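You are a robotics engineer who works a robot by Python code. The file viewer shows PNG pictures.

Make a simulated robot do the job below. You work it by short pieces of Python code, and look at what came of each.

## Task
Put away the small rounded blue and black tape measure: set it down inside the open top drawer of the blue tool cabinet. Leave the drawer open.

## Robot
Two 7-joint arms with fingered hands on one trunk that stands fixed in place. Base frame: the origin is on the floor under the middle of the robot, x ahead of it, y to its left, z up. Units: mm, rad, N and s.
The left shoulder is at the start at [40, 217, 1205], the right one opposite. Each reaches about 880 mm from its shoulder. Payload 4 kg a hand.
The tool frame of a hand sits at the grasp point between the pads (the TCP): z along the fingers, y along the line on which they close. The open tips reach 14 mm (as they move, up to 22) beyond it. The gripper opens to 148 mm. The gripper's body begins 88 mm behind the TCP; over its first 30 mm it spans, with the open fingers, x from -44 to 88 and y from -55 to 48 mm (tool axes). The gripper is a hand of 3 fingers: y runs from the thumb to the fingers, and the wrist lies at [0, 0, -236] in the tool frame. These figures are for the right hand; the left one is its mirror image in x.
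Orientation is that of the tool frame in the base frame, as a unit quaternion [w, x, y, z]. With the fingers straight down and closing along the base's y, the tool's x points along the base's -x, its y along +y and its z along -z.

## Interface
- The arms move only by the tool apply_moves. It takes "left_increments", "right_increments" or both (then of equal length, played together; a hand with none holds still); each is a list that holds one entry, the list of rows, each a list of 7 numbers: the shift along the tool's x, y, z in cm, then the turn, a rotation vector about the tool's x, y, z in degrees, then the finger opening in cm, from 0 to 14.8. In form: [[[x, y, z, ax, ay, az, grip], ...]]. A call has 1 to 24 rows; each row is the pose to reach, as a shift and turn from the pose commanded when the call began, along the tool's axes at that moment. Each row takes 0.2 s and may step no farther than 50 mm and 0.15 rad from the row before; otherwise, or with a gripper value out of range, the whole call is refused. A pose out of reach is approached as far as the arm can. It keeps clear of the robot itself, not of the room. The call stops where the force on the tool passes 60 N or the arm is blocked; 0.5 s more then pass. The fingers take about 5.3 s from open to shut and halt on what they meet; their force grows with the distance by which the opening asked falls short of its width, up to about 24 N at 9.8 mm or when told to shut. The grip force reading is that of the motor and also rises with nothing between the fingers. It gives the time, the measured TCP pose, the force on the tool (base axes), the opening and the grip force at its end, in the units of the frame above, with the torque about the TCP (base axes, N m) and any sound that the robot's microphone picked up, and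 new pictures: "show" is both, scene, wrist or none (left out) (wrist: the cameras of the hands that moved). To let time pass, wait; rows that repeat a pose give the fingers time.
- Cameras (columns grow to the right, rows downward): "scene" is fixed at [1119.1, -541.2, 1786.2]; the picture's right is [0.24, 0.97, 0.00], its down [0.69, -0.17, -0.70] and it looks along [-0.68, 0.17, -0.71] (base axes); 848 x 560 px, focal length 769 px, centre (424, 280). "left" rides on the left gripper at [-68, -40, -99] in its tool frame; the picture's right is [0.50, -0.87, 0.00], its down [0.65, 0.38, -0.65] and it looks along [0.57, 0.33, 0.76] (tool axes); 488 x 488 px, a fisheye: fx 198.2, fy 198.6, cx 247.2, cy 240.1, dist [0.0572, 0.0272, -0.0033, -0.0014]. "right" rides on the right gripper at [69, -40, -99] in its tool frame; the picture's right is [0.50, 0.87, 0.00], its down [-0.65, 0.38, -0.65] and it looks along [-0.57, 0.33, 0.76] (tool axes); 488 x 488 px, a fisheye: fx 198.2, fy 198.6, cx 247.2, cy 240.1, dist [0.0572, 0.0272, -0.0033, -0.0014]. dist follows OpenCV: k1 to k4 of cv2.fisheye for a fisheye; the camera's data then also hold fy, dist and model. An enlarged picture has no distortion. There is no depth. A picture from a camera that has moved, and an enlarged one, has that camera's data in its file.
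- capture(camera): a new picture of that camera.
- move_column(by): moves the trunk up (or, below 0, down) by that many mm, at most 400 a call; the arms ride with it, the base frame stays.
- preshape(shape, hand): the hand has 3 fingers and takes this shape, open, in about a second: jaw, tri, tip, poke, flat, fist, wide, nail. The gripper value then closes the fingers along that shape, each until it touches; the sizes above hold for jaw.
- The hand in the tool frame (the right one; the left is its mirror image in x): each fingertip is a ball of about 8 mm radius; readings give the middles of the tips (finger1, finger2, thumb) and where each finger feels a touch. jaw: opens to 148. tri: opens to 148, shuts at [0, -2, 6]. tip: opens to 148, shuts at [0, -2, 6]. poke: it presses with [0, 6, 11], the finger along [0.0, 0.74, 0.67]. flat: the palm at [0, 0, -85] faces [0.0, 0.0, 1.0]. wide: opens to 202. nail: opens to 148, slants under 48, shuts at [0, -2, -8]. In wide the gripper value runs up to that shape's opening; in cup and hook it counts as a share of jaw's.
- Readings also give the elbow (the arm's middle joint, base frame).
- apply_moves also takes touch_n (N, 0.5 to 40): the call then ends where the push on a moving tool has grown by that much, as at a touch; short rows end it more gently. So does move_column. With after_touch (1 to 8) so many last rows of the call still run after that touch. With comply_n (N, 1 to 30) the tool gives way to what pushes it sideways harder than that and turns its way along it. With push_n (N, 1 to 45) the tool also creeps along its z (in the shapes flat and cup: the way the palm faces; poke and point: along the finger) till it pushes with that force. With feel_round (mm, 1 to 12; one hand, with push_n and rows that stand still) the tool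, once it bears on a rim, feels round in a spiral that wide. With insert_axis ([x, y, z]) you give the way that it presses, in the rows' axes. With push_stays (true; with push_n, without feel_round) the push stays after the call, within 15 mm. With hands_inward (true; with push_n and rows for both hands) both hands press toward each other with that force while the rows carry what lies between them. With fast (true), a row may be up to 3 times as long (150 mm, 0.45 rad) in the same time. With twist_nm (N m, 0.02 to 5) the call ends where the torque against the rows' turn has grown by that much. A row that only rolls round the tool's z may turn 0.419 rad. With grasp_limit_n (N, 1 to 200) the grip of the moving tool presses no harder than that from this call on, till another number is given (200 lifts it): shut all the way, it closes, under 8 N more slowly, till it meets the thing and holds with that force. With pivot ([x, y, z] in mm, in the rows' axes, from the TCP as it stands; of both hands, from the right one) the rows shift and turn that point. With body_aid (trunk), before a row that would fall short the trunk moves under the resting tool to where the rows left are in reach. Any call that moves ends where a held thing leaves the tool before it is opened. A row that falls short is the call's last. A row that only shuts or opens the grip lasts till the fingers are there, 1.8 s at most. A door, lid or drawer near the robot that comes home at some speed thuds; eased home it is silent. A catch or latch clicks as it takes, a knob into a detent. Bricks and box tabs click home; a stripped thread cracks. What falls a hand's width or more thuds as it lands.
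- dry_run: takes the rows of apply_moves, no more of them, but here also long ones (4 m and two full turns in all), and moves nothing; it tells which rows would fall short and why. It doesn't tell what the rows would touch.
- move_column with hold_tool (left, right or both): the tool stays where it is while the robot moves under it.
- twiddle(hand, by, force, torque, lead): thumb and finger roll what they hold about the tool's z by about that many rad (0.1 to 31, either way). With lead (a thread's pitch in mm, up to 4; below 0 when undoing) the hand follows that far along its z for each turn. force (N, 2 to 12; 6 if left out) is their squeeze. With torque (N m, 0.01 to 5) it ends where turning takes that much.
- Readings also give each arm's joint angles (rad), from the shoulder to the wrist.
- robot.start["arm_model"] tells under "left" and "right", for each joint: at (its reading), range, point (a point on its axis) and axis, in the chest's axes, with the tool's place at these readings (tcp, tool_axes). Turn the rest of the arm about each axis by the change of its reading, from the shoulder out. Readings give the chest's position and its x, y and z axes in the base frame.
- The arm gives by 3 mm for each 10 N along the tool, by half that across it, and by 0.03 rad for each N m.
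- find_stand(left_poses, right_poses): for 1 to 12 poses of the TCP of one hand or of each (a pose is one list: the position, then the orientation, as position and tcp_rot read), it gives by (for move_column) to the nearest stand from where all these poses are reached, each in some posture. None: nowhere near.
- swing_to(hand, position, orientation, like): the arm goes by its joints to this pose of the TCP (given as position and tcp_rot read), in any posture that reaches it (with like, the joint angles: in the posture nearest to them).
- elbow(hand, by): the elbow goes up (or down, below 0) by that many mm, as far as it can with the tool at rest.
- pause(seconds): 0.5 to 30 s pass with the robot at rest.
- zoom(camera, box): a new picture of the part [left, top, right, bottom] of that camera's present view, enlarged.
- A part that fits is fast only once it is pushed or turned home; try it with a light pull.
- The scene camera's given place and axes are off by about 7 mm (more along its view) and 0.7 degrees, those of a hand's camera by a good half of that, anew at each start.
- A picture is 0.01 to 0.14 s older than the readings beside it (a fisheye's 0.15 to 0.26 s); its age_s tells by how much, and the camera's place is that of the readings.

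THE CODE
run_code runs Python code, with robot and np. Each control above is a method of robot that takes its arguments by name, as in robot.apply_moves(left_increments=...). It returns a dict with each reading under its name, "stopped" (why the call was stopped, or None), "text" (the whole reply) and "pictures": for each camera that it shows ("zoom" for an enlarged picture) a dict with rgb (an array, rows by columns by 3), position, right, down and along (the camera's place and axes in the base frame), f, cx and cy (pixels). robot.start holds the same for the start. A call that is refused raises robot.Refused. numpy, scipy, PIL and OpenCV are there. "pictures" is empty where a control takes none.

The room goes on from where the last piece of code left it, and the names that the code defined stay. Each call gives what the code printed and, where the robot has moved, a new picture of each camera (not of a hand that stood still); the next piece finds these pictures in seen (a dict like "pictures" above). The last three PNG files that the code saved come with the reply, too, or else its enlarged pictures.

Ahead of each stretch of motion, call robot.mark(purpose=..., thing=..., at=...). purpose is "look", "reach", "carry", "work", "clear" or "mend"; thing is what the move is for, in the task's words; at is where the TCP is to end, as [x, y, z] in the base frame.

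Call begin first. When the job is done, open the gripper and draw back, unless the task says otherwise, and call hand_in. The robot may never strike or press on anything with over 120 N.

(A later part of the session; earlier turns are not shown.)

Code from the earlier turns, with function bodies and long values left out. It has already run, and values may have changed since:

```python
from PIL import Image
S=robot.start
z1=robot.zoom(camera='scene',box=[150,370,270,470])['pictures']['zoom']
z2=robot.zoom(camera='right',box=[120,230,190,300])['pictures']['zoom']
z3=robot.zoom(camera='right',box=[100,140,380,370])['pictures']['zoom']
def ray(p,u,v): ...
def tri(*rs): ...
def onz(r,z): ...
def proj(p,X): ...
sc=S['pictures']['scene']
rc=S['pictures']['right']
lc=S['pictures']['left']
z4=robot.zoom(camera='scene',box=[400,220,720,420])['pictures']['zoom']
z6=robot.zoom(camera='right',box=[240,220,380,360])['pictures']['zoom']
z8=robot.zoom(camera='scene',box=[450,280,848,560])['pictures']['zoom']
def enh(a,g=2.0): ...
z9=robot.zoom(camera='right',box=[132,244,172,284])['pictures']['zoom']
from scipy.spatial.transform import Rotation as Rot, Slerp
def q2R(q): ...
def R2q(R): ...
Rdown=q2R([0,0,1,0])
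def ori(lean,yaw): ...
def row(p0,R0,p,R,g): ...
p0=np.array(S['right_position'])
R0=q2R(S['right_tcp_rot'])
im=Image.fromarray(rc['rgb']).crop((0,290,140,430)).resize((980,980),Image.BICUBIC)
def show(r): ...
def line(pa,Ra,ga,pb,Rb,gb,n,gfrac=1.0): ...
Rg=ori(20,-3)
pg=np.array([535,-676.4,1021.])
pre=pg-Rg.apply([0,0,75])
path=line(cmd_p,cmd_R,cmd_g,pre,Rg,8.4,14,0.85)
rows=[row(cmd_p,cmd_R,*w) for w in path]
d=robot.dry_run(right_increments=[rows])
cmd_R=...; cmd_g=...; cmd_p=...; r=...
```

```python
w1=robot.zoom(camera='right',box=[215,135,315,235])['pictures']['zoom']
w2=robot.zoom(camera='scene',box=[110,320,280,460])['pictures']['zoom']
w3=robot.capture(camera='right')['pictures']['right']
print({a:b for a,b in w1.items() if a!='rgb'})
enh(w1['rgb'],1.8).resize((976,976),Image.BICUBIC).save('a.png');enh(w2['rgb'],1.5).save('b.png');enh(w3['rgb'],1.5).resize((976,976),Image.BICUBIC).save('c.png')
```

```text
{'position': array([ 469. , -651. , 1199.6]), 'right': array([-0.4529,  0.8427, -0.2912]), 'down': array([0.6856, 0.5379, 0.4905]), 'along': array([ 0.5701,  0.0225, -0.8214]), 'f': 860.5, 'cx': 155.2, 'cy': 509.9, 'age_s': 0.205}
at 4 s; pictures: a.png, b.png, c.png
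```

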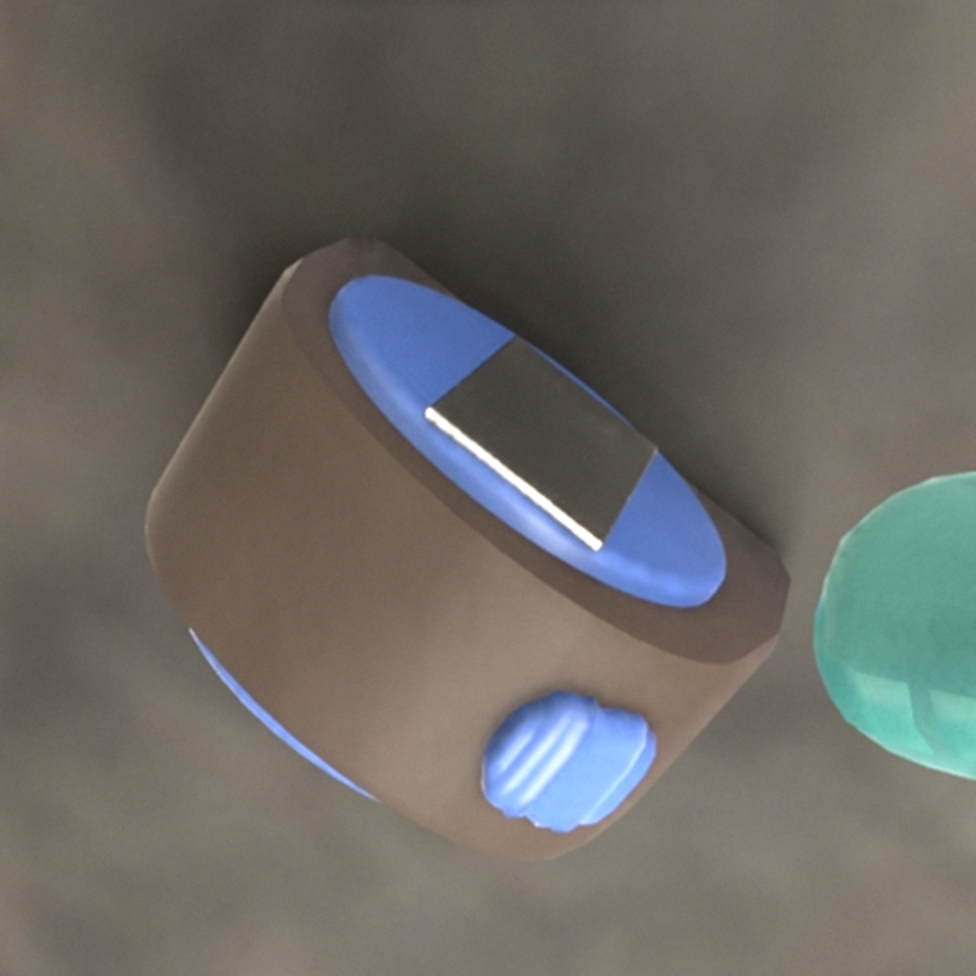

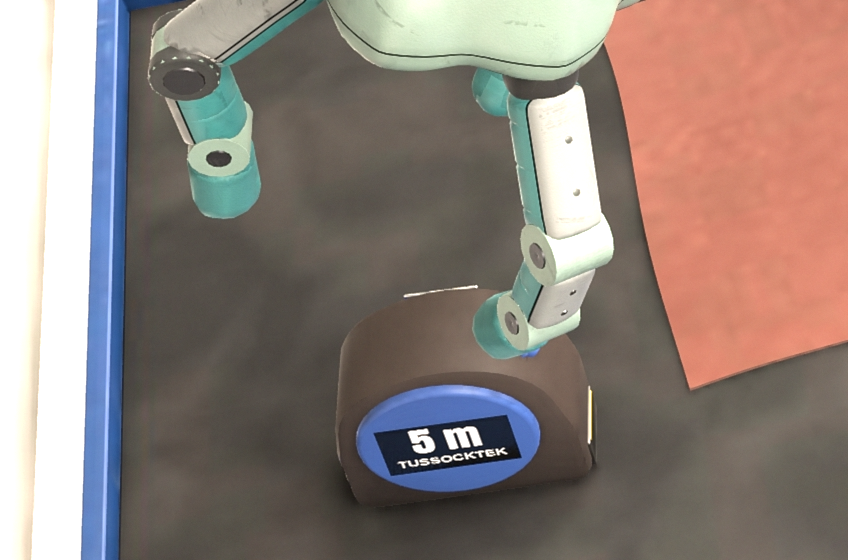

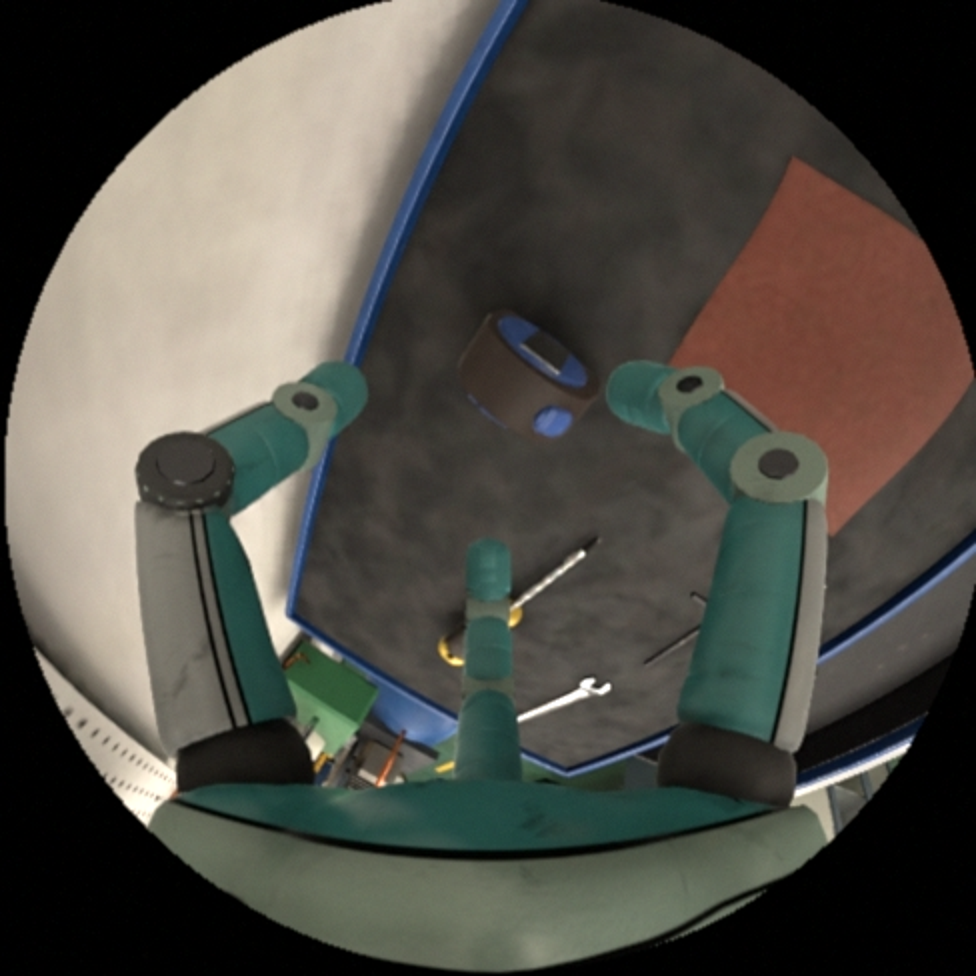

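```python
h=lambda p,u,v: ray(p,u/2,v/2)
for n,a,b,c in [('clipTL',(428,412),(341,541),(312,134)),('clipTR',(600,547),(517,608),(414,121)),('clipBL',(515,335),(485,283),None),('clipBR',(657,450),(645,348),None),('button',(565,760),(552,732),(463,180))]:
    print(n,tri(h(w1,*a),h(z9,*b)), tri(h(w1,*a),ray(z1,*c)) if c else '')
print('paper',tri(h(w3,794,156),ray(z3,186,183)),tri(h(w3,794,156),ray(sc,238,324)))
print('sd',tri(h(w3,600,539),ray(z2,421,345)),tri(h(w3,600,539),ray(sc,296,468)))
P=np.array(r['right_position']);Rm=q2R(r['right_tcp_rot'])
for t in r['right_fingertips']:
    X=P+Rm.apply(t);print(X.round(1),proj(w2,X).round(),(proj(w3,X)*2).round())
for n,uv,z in [('discL',(345,290),1007),('discR',(715,590),1007),('rear near',(284,272),1010),('rear far',(148,510),1010),('top near',(480,525),1040),('top far',(330,765),1040),('far disc',(285,745),1032)]: print(n,onz(h(w1,*uv),z))
```

```text
clipTL (array([ 519. , -672.2, 1028.8]), [2.7, 2.7]) (array([ 517.4, -673.8, 1036. ]), [5.1, 5.1])
clipTR (array([ 520.3, -650.8, 1029.9]), [2.6, 2.6]) (array([ 519.2, -652.9, 1036.9]), [4.7, 4.7])
clipBL (array([ 518.8, -672.3,  984.3]), [2.6, 2.6]) 
clipBR (array([ 520.6, -650.9,  984.9]), [2.8, 2.8]) 
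button (array([ 539.7, -641.7, 1032.7]), [2.5, 2.5]) (array([ 538.4, -643.9, 1038.4]), [4.3, 4.3])
paper (array([ 367.5, -611.1,  969.4]), [1.9, 1.9]) (array([ 381.9, -616.5,  998.5]), [2.3, 2.3])
sd (array([ 614.2, -564.2,  979.8]), [2.1, 2.1]) (array([ 613.7, -567.4,  983.5]), [3.9, 3.9])
[ 496.1 -627.7 1078. ] [547. 120.] [633. 387.]
[ 582.6 -631.9 1078.5] [553. 357.] [494. 549.]
[ 535.1 -700.8 1103.2] [274. 217.] [352. 386.]
discL [ 519.3 -686.1 1007. ]
discR [ 524.6 -634.6 1007. ]
rear near [ 520.4 -692.3 1010. ]
rear far [ 551.7 -694.7 1010. ]
top near [ 521.9 -658.9 1040. ]
top far [ 551.4 -659.5 1040. ]
far disc [ 556.5 -665.2 1032. ]
at 4 s; pictures: none, as the robot has not moved
```

```python
from scipy.optimize import least_squares
def corr(p,e):
    q=dict(p);A=np.array([p['right'],p['down'],p['along']]).T
    B=A@Rot.from_rotvec(e[3:]).as_matrix()
    q['position']=np.array(p['position'])+A@e[:3];q['right'],q['down'],q['along']=B.T
    return q
H=lambda p,u,v:('r',p,u/2,v/2)
feats={
'clipTL':[H(w1,428,412),H(z9,341,541),('s',z1,312,134)],
'clipTR':[H(w1,600,547),H(z9,517,608),('s',z1,414,121)],
'clipBL':[H(w1,515,335),H(z9,485,283)],
'clipBR':[H(w1,657,450),H(z9,645,348)],
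'paper1':[H(w3,794,156),('r',z3,186,183),('s',sc,238,324)],
'paper2':[('s',z1,714,266),('r',z2,409,222)],
'paper3':[('s',sc,351,294),('r',z6,55,67.5)],
'paper4':[('s',sc,385,378),('r',z3,243,266)],
'sd':[H(w3,600,539),('r',z2,421,345),('s',sc,296,468)],
'cab':[('s',z4,66,121),('r',z6,189,99)],
'cabfar':[H(w3,568,774),('r',z3,201,356)],
'sp1':[('s',z8,286,298),H(z6,236,393)],'sp2':[('s',z8,418,216),H(z6,404,414)],'sp3':[('s',z8,427,255),H(z6,365,434)],'sp4':[('s',z8,468,299),H(z6,339,466)],
}
tips=[P+Rm.apply(t) for t in r['right_fingertips']]
known=[(tips[0],('s',w2,497,90),1.5),(tips[1],('s',w2,503,326),1.5),(tips[2],('s',w2,226,190),1.5),
(tips[0],H(w3,638,393),2.5),(tips[1],H(w3,488,562),2.5),(tips[2],H(w3,337,392),2.5)]
def rr(o,x): return ray(corr(o[1],x[:6] if o[0]=='s' else x[6:12]),o[2],o[3])
def triw(rs):
    X=np.array(tri(*rs)[0]);A=np.zeros((3,3));b=np.zeros(3)
    for o,d in rs:
        M=(np.eye(3)-np.outer(d,d));A+=M;b+=M@o
    return np.linalg.solve(A,b)
def res(x):
    out=list(x[:3]/[5,5,9])+list(x[3:6]/0.009)+list(x[6:9]/[2.5,2.5,4])+list(x[9:12]/0.005)
    for n,obs in feats.items():
        rs=[rr(o,x) for o in obs];X=triw(rs)
        for o,d in rs: out+=list(np.cross(X-o,d)/(0.6 if 'clip' in n else 1.5))
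    for X,o,s in known:
        o,d=rr(o,x);out+=list(np.cross(X-o,d)/s)
    return np.array(out)
sol=least_squares(res,np.zeros(12),x_scale=[1,1,1,.001,.001,.001]*2);E=sol.x
print(E.round(4),sol.cost)
for n,obs in feats.items(): print(n,tri(*[rr(o,E) for o in obs]))
w1c=corr(w1,E[6:]);z1c=corr(z1,E[:6]);z9c=corr(z9,E[6:])
zt=tri(*[rr(o,E) for o in feats['paper2']])[0][2]-1
print('base',zt,onz(ray(z1c,252,429),zt),onz(ray(z1c,572,384),zt),onz(h(z9c,340,160),zt),onz(h(z9c,830,352),zt))
for n,uv,z in [('discL',(345,290),zt+33),('discR',(715,590),zt+33),('rear near',(284,272),zt+36),('rear far',(148,510),zt+36),('top near',(480,525),zt+66),('top far',(330,765),zt+66),('far disc',(285,745),zt+58)]: print(n,onz(h(w1c,*uv),z))
```

```text
[ 5.2123e+00  1.6820e+00  1.1170e-01 -7.7000e-03  8.9000e-03 -1.1000e-03
  1.0613e+00 -2.4977e+00  5.6510e+00  1.7000e-03  9.4000e-03 -1.0000e-04] 8.39628756234754
clipTL (array([ 519.4, -668.8, 1020.4]), [0.1, 0.2, 0.2])
clipTR (array([ 521.3, -647.3, 1020.5]), [0.0, 0.2, 0.2])
clipBL (array([ 519. , -668.7,  975.6]), [0.0, 0.0])
clipBR (array([ 521.1, -647.2,  975.6]), [0.3, 0.3])
paper1 (array([ 366.4, -608. ,  961.8]), [0.5, 0.4, 0.3])
paper2 (array([ 532.5, -592.2,  961.7]), [0.1, 0.1])
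paper3 (array([ 348.1, -442.7,  961.7]), [0.0, 0.0])
paper4 (array([ 510.9, -426.3,  963.9]), [1.1, 1.1])
sd (array([ 618.4, -558.7,  967.1]), [0.7, 0.5, 1.0])
cab (array([ 313.7, -322.3,  970. ]), [0.5, 0.5])
cabfar (array([ 951.7, -341.2,  987.5]), [1.4, 1.4])
sp1 (array([ 581.5, -181.1,  855.8]), [0.5, 0.5])
sp2 (array([539.9, -60.7, 857.4]), [0.4, 0.4])
sp3 (array([573.2, -68.8, 857.2]), [0.0, 0.0])
sp4 (array([615.3, -57.5, 857.5]), [0.3, 0.3])
base 960.7 [ 549.9 -695.1  960.7] [ 555.4 -626.   960.7] [ 523.  -692.2  960.7] [ 527.3 -625.7  960.7]
discL [ 520.9 -686.3  993.7]
discR [ 526.3 -633.   993.7]
rear near [ 522.1 -692.7  996.7]
rear far [ 554.4 -695.   996.7]
top near [ 524.1 -658.4 1026.7]
top far [ 554.8 -658.8 1026.7]
far disc [ 559.8 -664.7 1018.7]
at 4 s; pictures: none, as the robot has not moved
```

```python
Rg=ori(20,-4.7)
pg=np.array([537.5,-667.8,1007.])
path=line(cmd_p,cmd_R,cmd_g,pg,Rg,7.2,7)
rows=[row(cmd_p,cmd_R,*w) for w in path]
d=robot.dry_run(right_increments=[rows]);print(d['text'])
if 'every row is in reach' in d['text']:
    robot.mark(purpose='reach',thing='tape measure',at=pg.tolist())
    r=robot.apply_moves(right_increments=[rows]);show(r)
    cmd_p,cmd_R,cmd_g=path[-1]
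    w4=robot.zoom(camera='right',box=[150,140,340,330])['pictures']['zoom']
    w5=robot.zoom(camera='scene',box=[130,345,280,470])['pictures']['zoom']
    enh(w4['rgb'],1.8).resize((976,976),Image.BICUBIC).save('a.png');enh(w5['rgb'],1.5).save('b.png')
```

```text
every row is in reach
right fingertips at the last pose, as now bent (base frame): [[494.0, -642.0, 996.0], [580.0, -649.0, 996.0], [531.0, -716.0, 1021.0]]
stopped None
right_position [536.3, -666.0, 1010.1]
right_tcp_rot [-0.005, 0.039, 0.984, -0.173]
right_ft_force [0.3, -0.8, -0.4]
right_wrist_torque [-0.02, 0.0, 0.04]
right_finger_gap 72.2
right_finger_force 0.1
right_fingertips [[37.9, 22.6, 5.4], [-39.0, 22.4, 6.3], [0.0, -43.9, 6.1]]
right_elbow [359.0, -384.9, 1148.3]
at 6 s; pictures: scene, right, a.png, b.png
```

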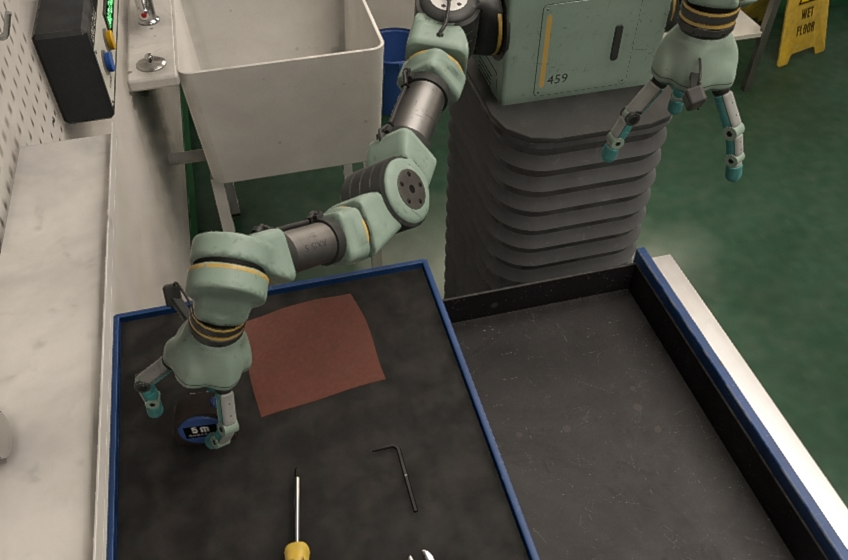

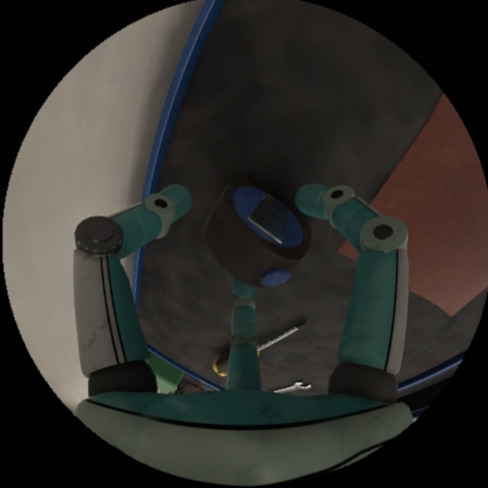

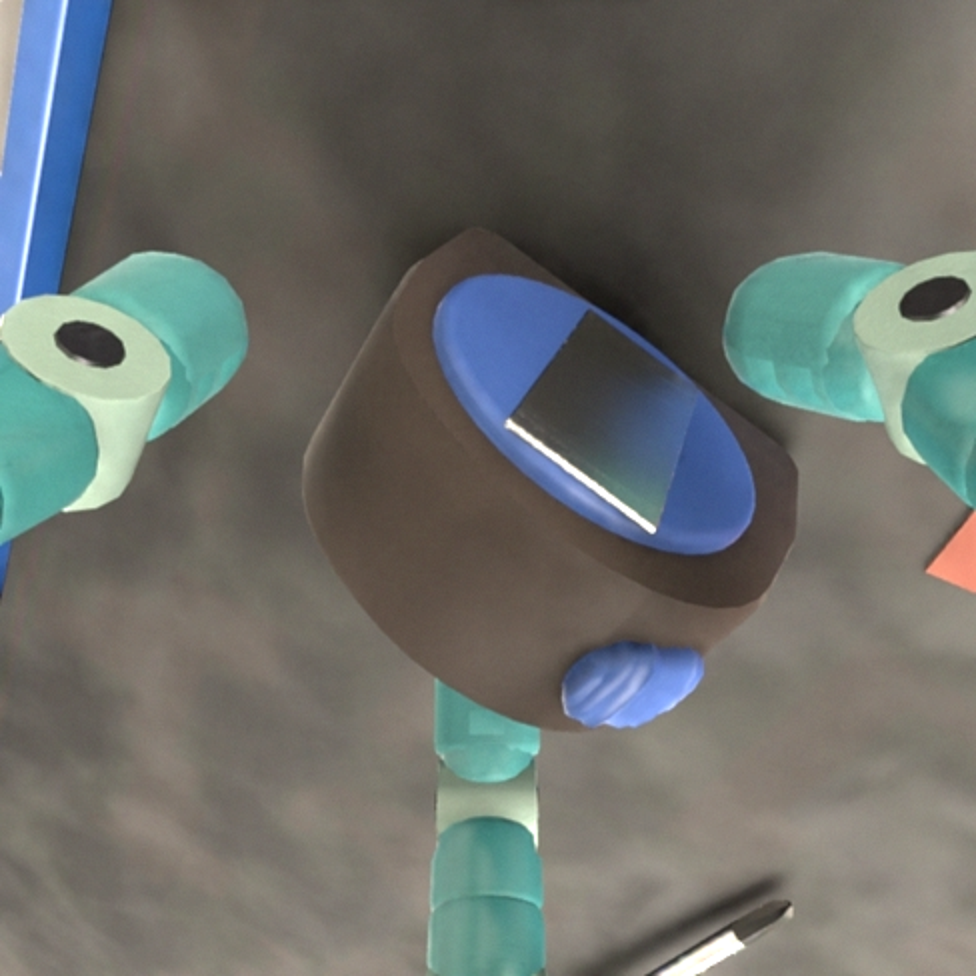

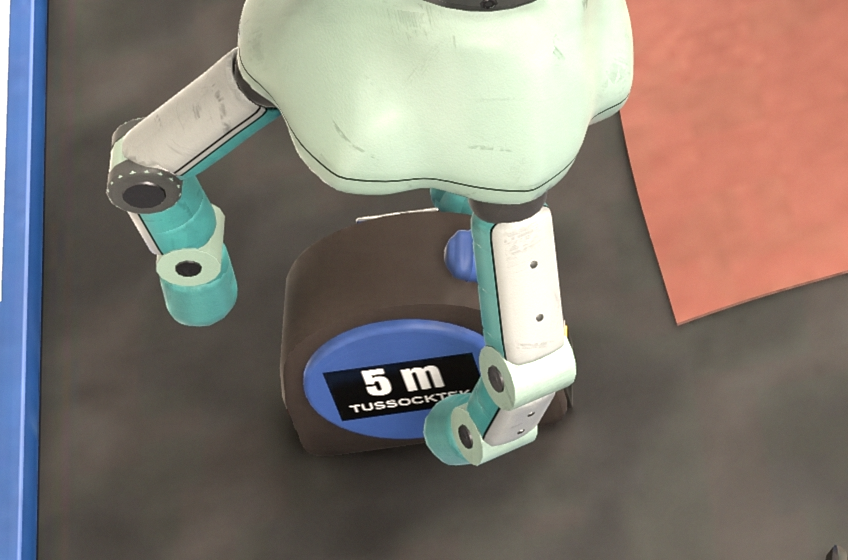

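```python
P=np.array(r['right_position']);Rm=q2R(r['right_tcp_rot'])
tips2=[P+Rm.apply(t) for t in r['right_fingertips']]
feats['clipTL'].append(H(w4,508,423));feats['clipTR'].append(H(w4,655,531));feats['clipBL'].append(H(w4,589,308));feats['clipBR'].append(H(w4,701,393))
feats['paper2'].append(H(w4,926,571));feats['sd'].append(H(w4,790,906))
known+=[(tips2[1],('s',w5,457,430),1.5),(tips2[2],('s',w5,201,296),1.5),(tips2[0],H(w4,785,328),2.5),(tips2[2],H(w4,180,322),2.5)]
sol=least_squares(res,E,x_scale=[1,1,1,.001,.001,.001]*2);E=sol.x
print(E.round(4),sol.cost)
for n,obs in feats.items():
    X,e=tri(*[rr(o,E) for o in obs]);print(n,X,e,Rm.inv().apply(X-P).round(1) if 'clip' in n else '')
w4c=corr(w4,E[6:]);w1c=corr(w1,E[6:]);z1c=corr(z1,E[:6]);scc=corr(sc,E[:6])
X,e=tri(h(w4c,630,685),h(w1c,565,760),ray(z1c,463,180));print('button',X,e,Rm.inv().apply(X-P))
print('cab edge',onz(ray(scc,426,262),972),onz(ray(scc,537,558),972))
print('drawer floor corner',onz(ray(corr(z4,E[:6]),606,198),858),onz(ray(corr(z8,E[:6]),730,558),858))
print(r['text'])
```

```text
[ 4.5414e+00  1.5390e+00 -5.7010e-01 -7.3000e-03  9.9000e-03 -2.0000e-03
  1.0513e+00 -2.5670e+00  5.9033e+00 -6.0000e-04  9.9000e-03  1.2000e-03] 10.008807892556034
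clipTL [ 519.6 -668.4 1020.8] [0.1, 0.2, 0.1, 0.1] [16.4 -7.2 -8.9]
clipTR [ 521.5 -646.9 1021. ] [0.1, 0.1, 0.2, 0.1] [ 16.2  13.1 -16.4]
clipBL [ 519.3 -668.2  976.1] [0.1, 0.1, 0.1] [16.9  8.3 33.1]
clipBR [ 521.3 -646.4  976.4] [0.1, 0.5, 0.6] [16.6 28.7 25.4]
paper1 [ 366.9 -607.5  962.3] [0.5, 0.6, 0.1] 
paper2 [ 532.9 -591.7  962.4] [0.1, 0.1, 0.1] 
paper3 [ 348.5 -442.2  962.7] [0.0, 0.0] 
paper4 [ 511.3 -425.9  965. ] [1.1, 1.1] 
sd [ 618.6 -558.3  967.9] [0.4, 0.4, 1.0, 0.3] 
cab [ 314.2 -322.   971.2] [0.5, 0.5] 
cabfar [ 951.7 -341.2  989.2] [1.6, 1.6] 
sp1 [ 582.1 -180.7  857.6] [0.5, 0.5] 
sp2 [540.6 -60.4 859.4] [0.4, 0.4] 
sp3 [573.9 -68.6 859.3] [0.1, 0.1] 
sp4 [615.9 -57.3 859.6] [0.3, 0.3] 
button [ 541.5 -637.5 1023.3] [0.1, 0.3, 0.4] [ -2.99482421  22.59660359 -22.22508795]
cab edge [ 319.2 -321.2  972. ] [ 796.2 -319.   972. ]
drawer floor corner [350.5  21.5 858. ] [828.9  16.7 858. ]
time: 6.3
left_position: [451.6, -45.7, 1232.4]
left_tcp_rot: [-0.001, -0.002, 1.0, 0.0]
left_ft_force: [0.5, -0.4, 0.4]
left_wrist_torque: [-0.02, 0.01, 0.02]
left_finger_gap: 148.0
left_finger_force: 0.1
left_shape: jaw
left_fingertips: [[-71.3, 40.9, 6.3], [71.7, 40.9, 6.5], [-0.5, -81.5, 6.0]]
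left_joint angles: [2.292, 0.049, -1.799, 1.307, -1.477, 1.96, -1.021]
left_elbow: [322.3, 205.4, 1442.3]
right_position: [536.3, -666.0, 1010.1]
right_tcp_rot: [-0.005, 0.039, 0.984, -0.173]
right_ft_force: [0.3, -0.8, -0.4]
right_wrist_torque: [-0.02, 0.0, 0.04]
right_finger_gap: 72.2
right_finger_force: 0.1
right_shape: jaw
right_fingertips: [[37.9, 22.6, 5.4], [-39.0, 22.4, 6.3], [0.0, -43.9, 6.1]]
right_joint angles: [1.326, 0.426, 0.744, 0.787, 1.501, 2.114, -0.052]
right_elbow: [359.0, -384.9, 1148.3]
right joints allow a turn about the tool's z of: [2.967, -2.967]
trunk travel left (down, up): [-375.0, 130.0]
chest position: [5.4, -2.3, 1204.1]
chest axes: [[1.0, 0.0, -0.0048], [0.0, 1.0, 0.0019], [0.0048, -0.0019, 1.0]]
at 6 s; pictures: none, as the robot has not moved
```

```python
pg2=cmd_p+cmd_R.apply([-2.5,0,1.0])
rows=[row(cmd_p,cmd_R,pg2,cmd_R,6.6),row(cmd_p,cmd_R,pg2,cmd_R,3.0)]
robot.mark(purpose='reach',thing='tape measure',at=pg2.tolist())
r=robot.apply_moves(right_increments=[rows],grasp_limit_n=18);print(r['text'])
cmd_p,cmd_g=pg2,3.0
w6=robot.zoom(camera='right',box=[150,140,340,330])['pictures']['zoom']
w7=robot.zoom(camera='scene',box=[130,345,280,470])['pictures']['zoom']
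enh(w6['rgb'],1.8).resize((976,976),Image.BICUBIC).save('a.png');enh(w7['rgb'],1.5).save('b.png')
```

```text
time: 7.8
left_position: [451.7, -46.0, 1232.4]
left_tcp_rot: [-0.001, -0.002, 1.0, 0.0]
left_ft_force: [-0.7, -0.6, -0.4]
left_wrist_torque: [0.01, -0.03, -0.01]
left_finger_gap: 148.0
left_finger_force: 0.1
left_shape: jaw
left_fingertips: [[-71.3, 40.9, 6.3], [71.7, 40.9, 6.5], [-0.5, -81.5, 6.0]]
left_joint angles: [2.292, 0.049, -1.799, 1.309, -1.477, 1.96, -1.021]
left_elbow: [322.3, 205.4, 1442.3]
right_position: [537.1, -668.6, 1009.8]
right_tcp_rot: [-0.006, 0.038, 0.984, -0.173]
right_ft_force: [-0.6, -0.9, -1.2]
right_wrist_torque: [-0.04, -0.02, 0.01]
right_finger_gap: 39.3
right_finger_force: 14.5
right_shape: jaw
right_fingertips: [[20.6, 12.5, 4.3], [-21.4, 12.2, 5.2], [-0.5, -25.6, 4.7]]
right_touch: [[16.1, 11.7, 4.3], [-15.8, 12.1, 5.1], [0.2, -19.6, 5.3]]
right_joint angles: [1.333, 0.435, 0.74, 0.756, 1.515, 2.093, -0.026]
right_elbow: [358.5, -387.2, 1148.8]
right joints allow a turn about the tool's z of: [2.967, -2.967]
trunk travel left (down, up): [-375.0, 130.0]
chest position: [5.6, -2.7, 1204.1]
chest axes: [[1.0, 0.0, -0.005], [0.0, 1.0, 0.0022], [0.005, -0.0022, 1.0]]
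at 8 s; pictures: scene, right, a.png, b.png
```

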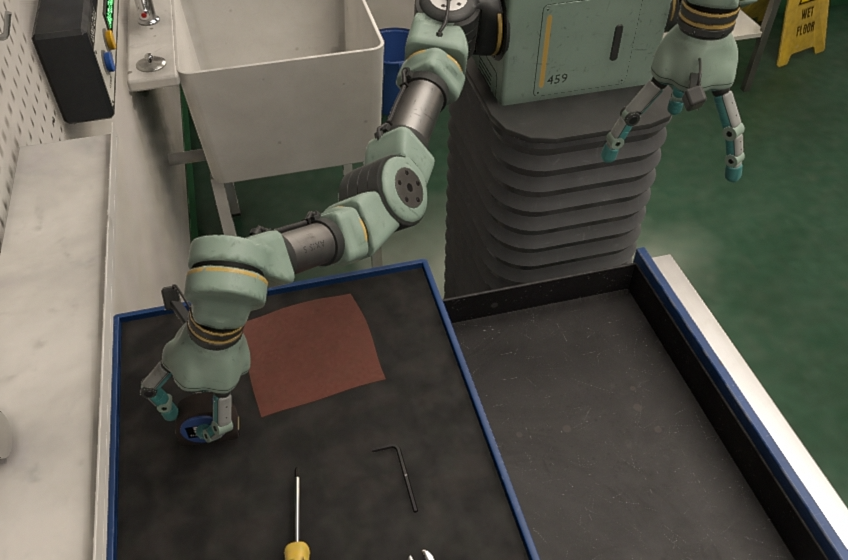

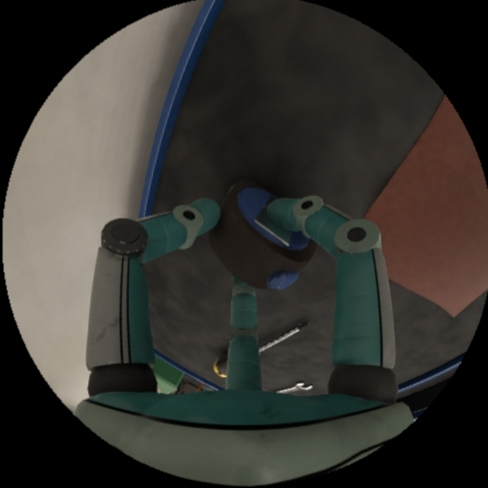

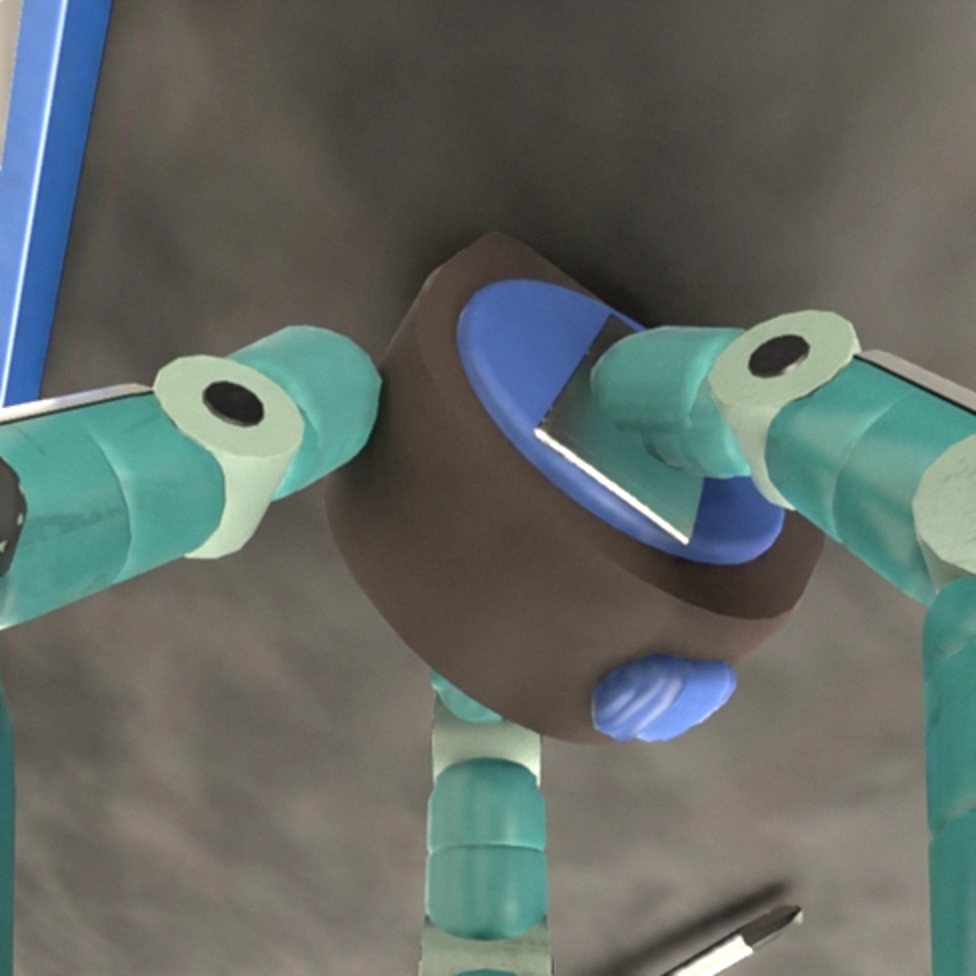

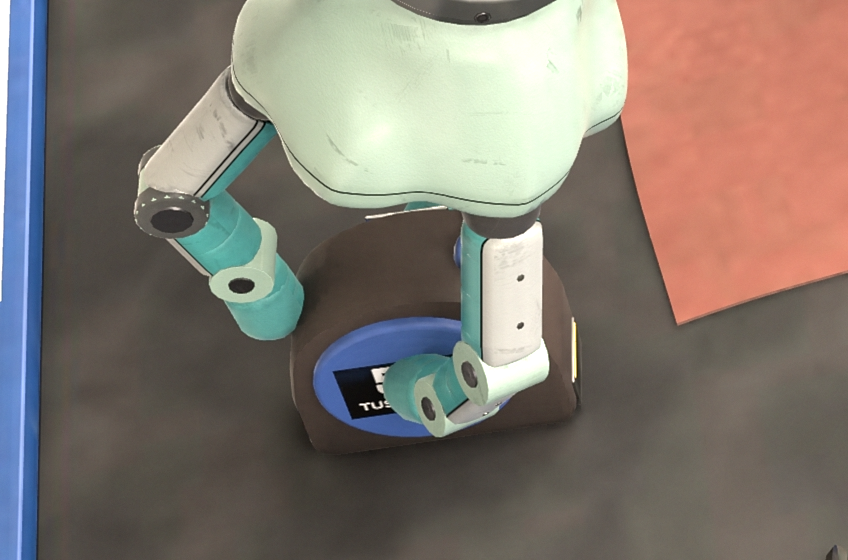

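```python
from scipy.interpolate import BSpline
ctrl=np.array([cmd_p,cmd_p+[0,2,35],cmd_p+[4,30,58],[575,-450,1064],[612,-255,1058],[619,-214,1025],[620,-212,975],[620,-212,924]],float)
k=3;kn=np.r_[[0]*k,np.linspace(0,1,len(ctrl)-k+1),[1]*k]
C=BSpline(kn,ctrl,k)(np.linspace(0,1,2000));L=np.r_[0,np.cumsum(np.linalg.norm(np.diff(C,axis=0),axis=1))]
n=22;t=np.arange(1,n+1)/n;s=(3*t*t-2*t**3)*L[-1]
pts=np.array([np.interp(s,L,C[:,i]) for i in range(3)]).T;print(pts.round())
rows=[row(cmd_p,cmd_R,p,cmd_R,cmd_g) for p in pts]
d=robot.dry_run(right_increments=[rows+[row(cmd_p,cmd_R,[620,-212,895],cmd_R,cmd_g)]]);print(d['text'])
if 'every row is in reach' in d['text']:
    robot.mark(purpose='carry',thing='tape measure',at=[620,-212,906])
    r=robot.apply_moves(right_increments=[rows]);print(r['text'])
    cmd_p=pts[-1]
    w8=robot.zoom(camera='right',box=[150,140,340,330])['pictures']['zoom']
    w9=robot.zoom(camera='scene',box=[450,360,690,560])['pictures']['zoom']
    enh(w8['rgb'],1.8).resize((976,976),Image.BICUBIC).save('a.png');enh(w9['rgb'],1.5).save('b.png')
```

```text
[[ 540. -668. 1010.]
 [ 540. -667. 1020.]
 [ 541. -661. 1035.]
 [ 543. -646. 1049.]
 [ 547. -621. 1057.]
 [ 552. -591. 1061.]
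 [ 557. -558. 1063.]
 [ 563. -522. 1063.]
 [ 570. -484. 1063.]
 [ 577. -445. 1063.]
 [ 584. -406. 1062.]
 [ 591. -366. 1061.]
 [ 598. -327. 1059.]
 [ 605. -289. 1055.]
 [ 612. -255. 1047.]
 [ 617. -227. 1030.]
 [ 619. -216. 1002.]
 [ 620. -213.  976.]
 [ 620. -212.  954.]
 [ 620. -212.  938.]
 [ 620. -212.  928.]
 [ 620. -212.  924.]]
every row is in reach
right fingertips at the last pose, as now bent (base frame): [[598.0, -200.0, 889.0], [641.0, -203.0, 889.0], [616.0, -236.0, 901.0]]
time: 13.3
left_position: [450.5, -45.7, 1233.1]
left_tcp_rot: [-0.001, -0.002, 1.0, 0.0]
left_ft_force: [-0.4, -0.4, -0.1]
left_wrist_torque: [0.05, 0.0, 0.01]
left_finger_gap: 148.0
left_finger_force: 0.0
left_shape: jaw
left_fingertips: [[-71.3, 40.9, 6.3], [71.7, 40.9, 6.5], [-0.5, -81.5, 6.0]]
left_joint angles: [2.292, 0.045, -1.799, 1.307, -1.477, 1.96, -1.019]
left_elbow: [318.9, 204.1, 1441.8]
right_position: [618.7, -211.9, 928.3]
right_tcp_rot: [-0.006, 0.039, 0.984, -0.174]
right_ft_force: [-0.4, 0.2, -2.8]
right_wrist_torque: [-0.04, 0.05, -0.03]
right_finger_gap: 38.7
right_finger_force: 18.2
right_shape: jaw
right_fingertips: [[20.8, 13.1, 2.8], [-20.6, 13.6, 3.8], [-0.4, -23.1, 3.7]]
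right_touch: [[16.1, 13.0, 4.2], [-15.7, 12.9, 3.5], [-0.1, -19.4, 5.5]]
right_joint angles: [1.054, -0.333, 0.367, 1.059, 1.196, 2.562, 0.316]
right_elbow: [354.9, -103.0, 1057.5]
right joints allow a turn about the tool's z of: [2.793, -0.698]
trunk travel left (down, up): [-375.0, 130.0]
chest position: [7.2, -0.3, 1203.7]
chest axes: [[1.0, 0.0, -0.0053], [0.0, 1.0, 0.0002], [0.0053, -0.0002, 1.0]]
at 13 s; pictures: scene, right, a.png, b.png
```

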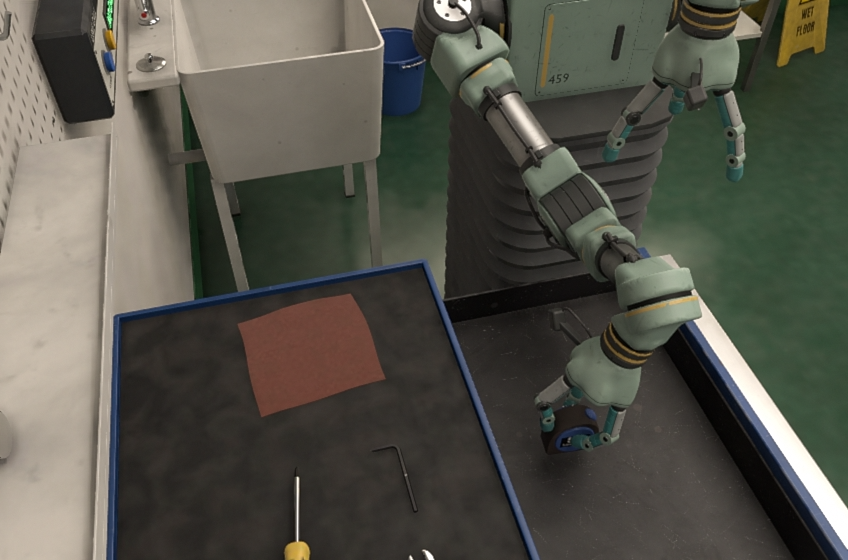

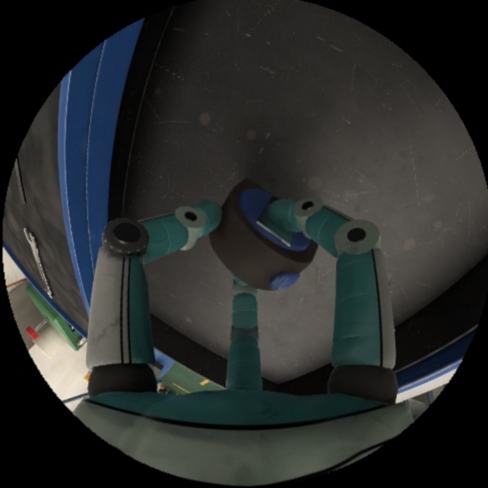

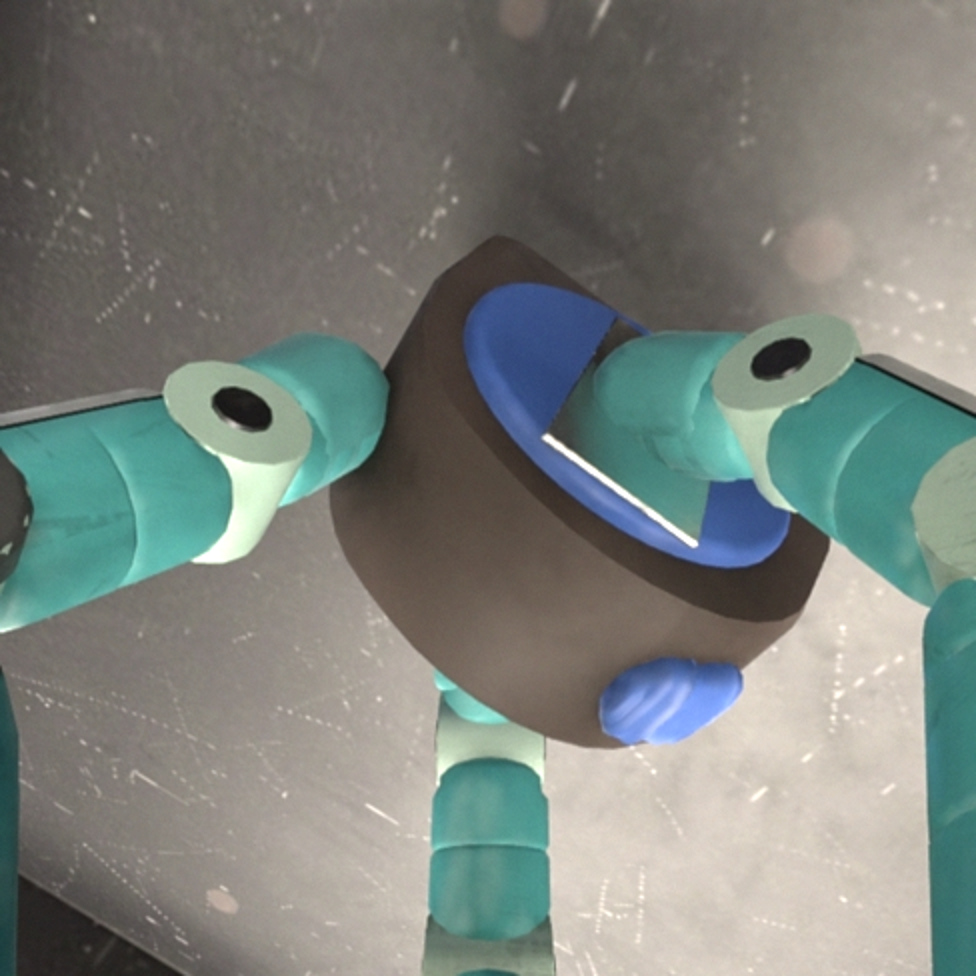

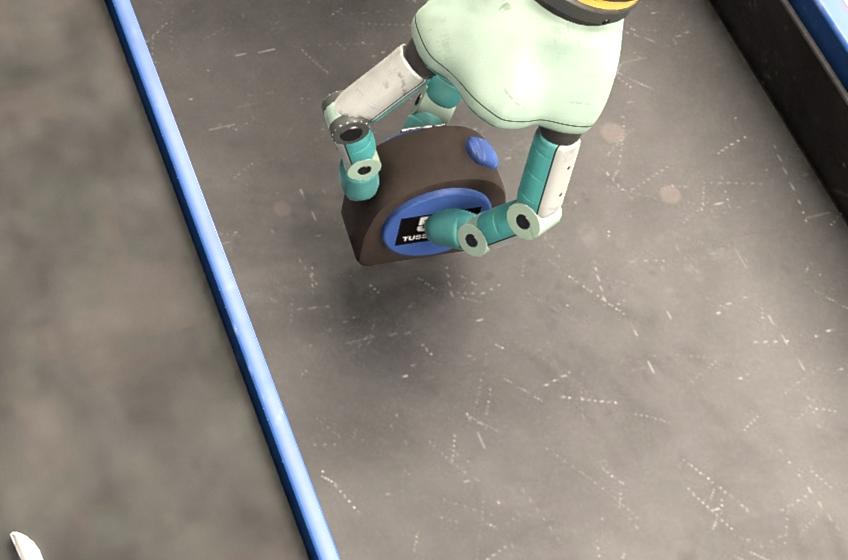

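```python
w8c=corr(w8,E[6:]);z8c=corr(z8,E[:6])
a=tri(h(w8c,820,250),ray(z8c,286,298));b=tri(h(w8c,522,14),ray(z8c,191,309));print(a,b)
zs=np.arange(cmd_p[2]-3,890,-3.0)
rows=[row(cmd_p,cmd_R,[620,-212,z],cmd_R,cmd_g) for z in zs]
robot.mark(purpose='carry',thing='tape measure',at=[620,-212,906])
r=robot.apply_moves(right_increments=[rows],touch_n=3.0);print(r['text'])
w10=robot.zoom(camera='right',box=[150,140,340,330])['pictures']['zoom']
w11=robot.zoom(camera='scene',box=[500,390,640,490])['pictures']['zoom']
enh(w10['rgb'],1.8).resize((976,976),Image.BICUBIC).save('a.png');enh(w11['rgb'],1.5).save('b.png')
```

```text
(array([ 582.6, -182.7,  858.3]), [1.1, 1.1]) (array([ 575.3, -250.2,  858.8]), [0.1, 0.1])
time: 16.0
left_position: [451.0, -45.7, 1232.6]
left_tcp_rot: [-0.001, -0.002, 1.0, 0.0]
left_ft_force: [-0.7, -0.5, 0.3]
left_wrist_torque: [-0.03, -0.04, 0.03]
left_finger_gap: 148.0
left_finger_force: 0.1
left_shape: jaw
left_fingertips: [[-71.3, 40.9, 6.3], [71.7, 40.9, 6.5], [-0.5, -81.5, 6.0]]
left_joint angles: [2.29, 0.045, -1.801, 1.306, -1.477, 1.96, -1.021]
left_elbow: [318.9, 204.1, 1441.8]
right_position: [619.6, -210.7, 901.3]
right_tcp_rot: [-0.006, 0.039, 0.984, -0.173]
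right_ft_force: [-0.2, -0.2, -2.1]
right_wrist_torque: [0.01, 0.0, -0.02]
right_finger_gap: 38.6
right_finger_force: 18.2
right_shape: jaw
right_fingertips: [[20.8, 13.1, 2.8], [-21.1, 13.4, 5.0], [-0.5, -23.3, 4.6]]
right_touch: [[16.8, 13.0, 3.8], [-15.4, 13.1, 4.0], [-0.7, -17.6, 5.3]]
right_joint angles: [1.014, -0.307, 0.323, 1.031, 1.314, 2.496, 0.419]
right_elbow: [353.8, -116.0, 1042.5]
right joints allow a turn about the tool's z of: [2.618, -1.222]
trunk travel left (down, up): [-375.0, 130.0]
chest position: [7.4, -0.3, 1203.7]
chest axes: [[1.0, 0.0, -0.0055], [0.0, 1.0, 0.0002], [0.0055, -0.0002, 1.0]]
stopped in row 11 (right hand): the force on the tool changed by as much as was asked; the commanded pose now lies on the row's line, as far along as the tool got
at 16 s; pictures: scene, right, a.png, b.png
```

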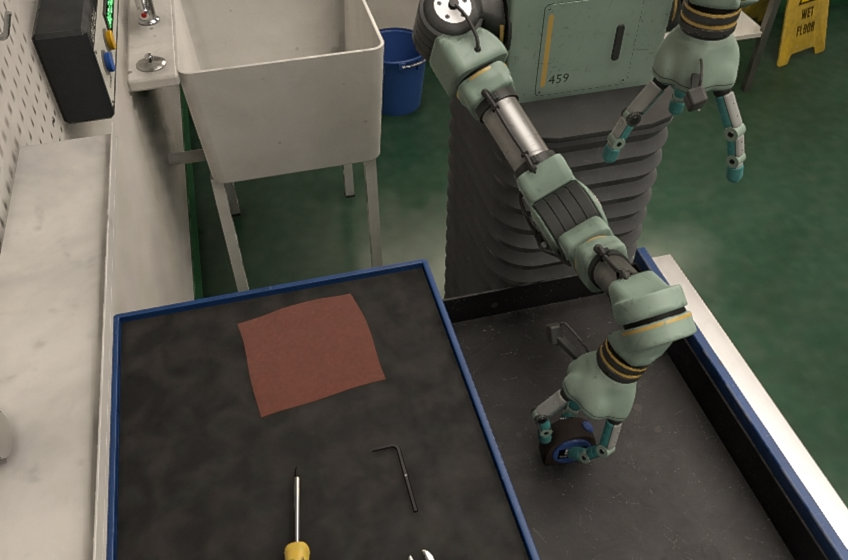

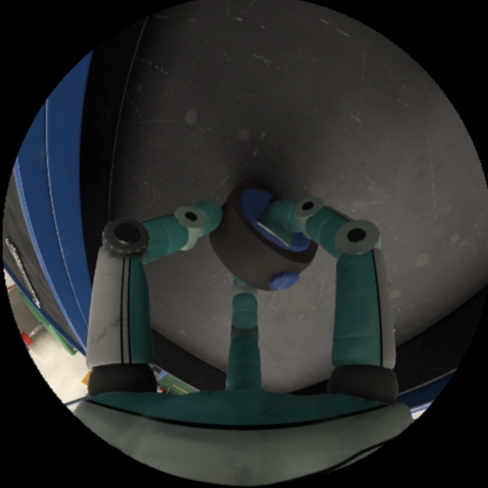

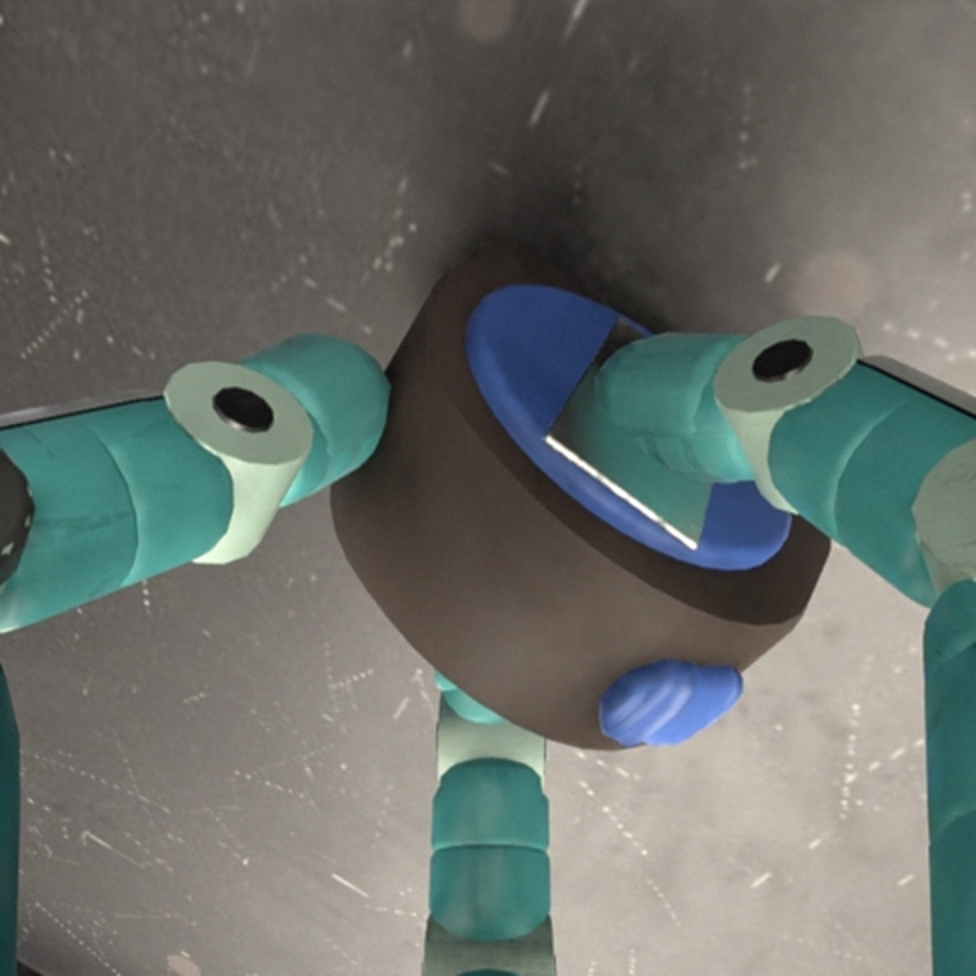

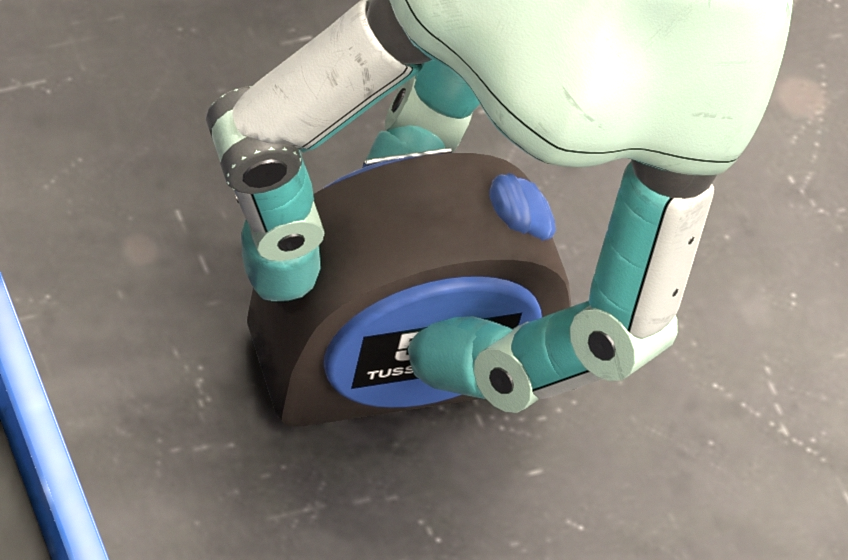

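```python
cmd_p=np.array([620,-212,900.5])
low=cmd_p+[0,0,-1.0]
rows=[row(cmd_p,cmd_R,low,cmd_R,cmd_g),row(cmd_p,cmd_R,low,cmd_R,7.2)]
end=np.array([595,-275,1060.]);Re=ori(2,-4.7);sl=Slerp([0,1],Rot.concatenate([cmd_R,Re]))
n=10
for i in range(1,n+1):
    t=i/n;s=3*t*t-2*t**3
    p=(1-s)**2*low+2*s*(1-s)*(low+[0,4,115])+s*s*end
    rows.append(row(cmd_p,cmd_R,p,sl(s),min(9.0,7.2+0.45*i)))
d=robot.dry_run(right_increments=[rows]);print(d['text'])
if 'every row is in reach' in d['text']:
    robot.mark(purpose='clear',thing='tape measure',at=end.tolist())
    r=robot.apply_moves(right_increments=[rows]);print(r['text'])
    w12=robot.zoom(camera='scene',box=[500,390,640,490])['pictures']['zoom']
    w13=robot.zoom(camera='right',box=[170,110,370,310])['pictures']['zoom']
    enh(w12['rgb'],1.5).save('a.png');enh(w13['rgb'],1.5).save('b.png')
```

```text
right hand would fall short: row 9, 10, 11, 12 (row 9: the arm would meet the other arm; short by 4.0 mm and 0.0 rad; another posture of the arm reaches the last pose; with body_aid the robot looks for a place from which the rows are in reach)
right fingertips at the last pose, as now bent (base frame): [[573.0, -259.0, 1055.0], [615.0, -263.0, 1054.0], [591.0, -297.0, 1056.0]]
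at 16 s; pictures: scene
```

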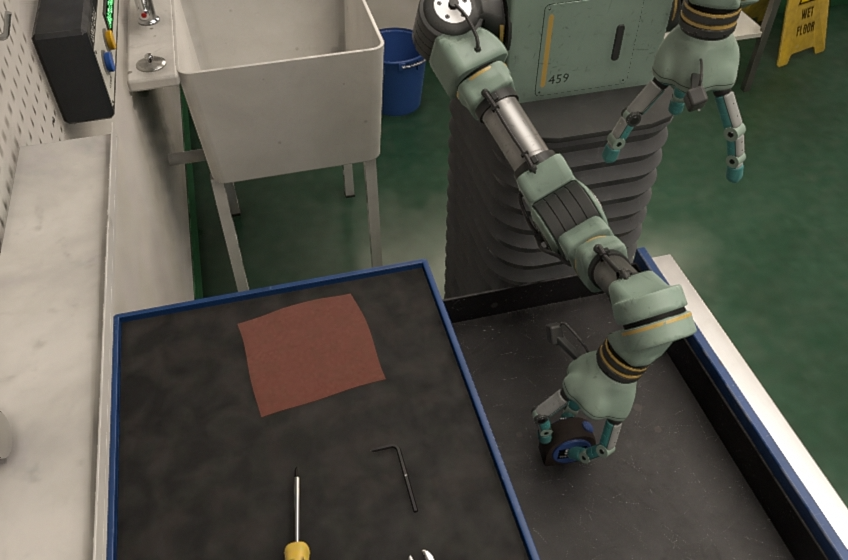

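```python
def mk(end,Re,up,n=10):
    rows=[row(cmd_p,cmd_R,low,cmd_R,cmd_g),row(cmd_p,cmd_R,low,cmd_R,7.2)]
    sl=Slerp([0,1],Rot.concatenate([cmd_R,Re]));ps=[]
    for i in range(1,n+1):
        t=i/n;s=3*t*t-2*t**3
        p=(1-s)**2*low+2*s*(1-s)*(low+[0,0,up])+s*s*np.array(end,float);ps.append(p)
        rows.append(row(cmd_p,cmd_R,p,sl(s),min(9.0,7.2+0.45*i)))
    return rows,np.array(ps)
for end,lean,up in [((605,-290,1050),20,125),((612,-280,1035),20,110),((620,-275,1035),12,110),((600,-350,1055),20,135),((625,-270,1030),4,100),((620,-250,1020),20,90)]:
    rows,ps=mk(end,ori(lean,-4.7),up)
    print(end,lean,robot.dry_run(right_increments=[rows])['text'].split('\n')[0])
```

```text
(605, -290, 1050) 20 every row is in reach
(612, -280, 1035) 20 every row is in reach
(620, -275, 1035) 12 every row is in reach
(600, -350, 1055) 20 every row is in reach
(625, -270, 1030) 4 every row is in reach
(620, -250, 1020) 20 every row is in reach
at 16 s; pictures: scene
```

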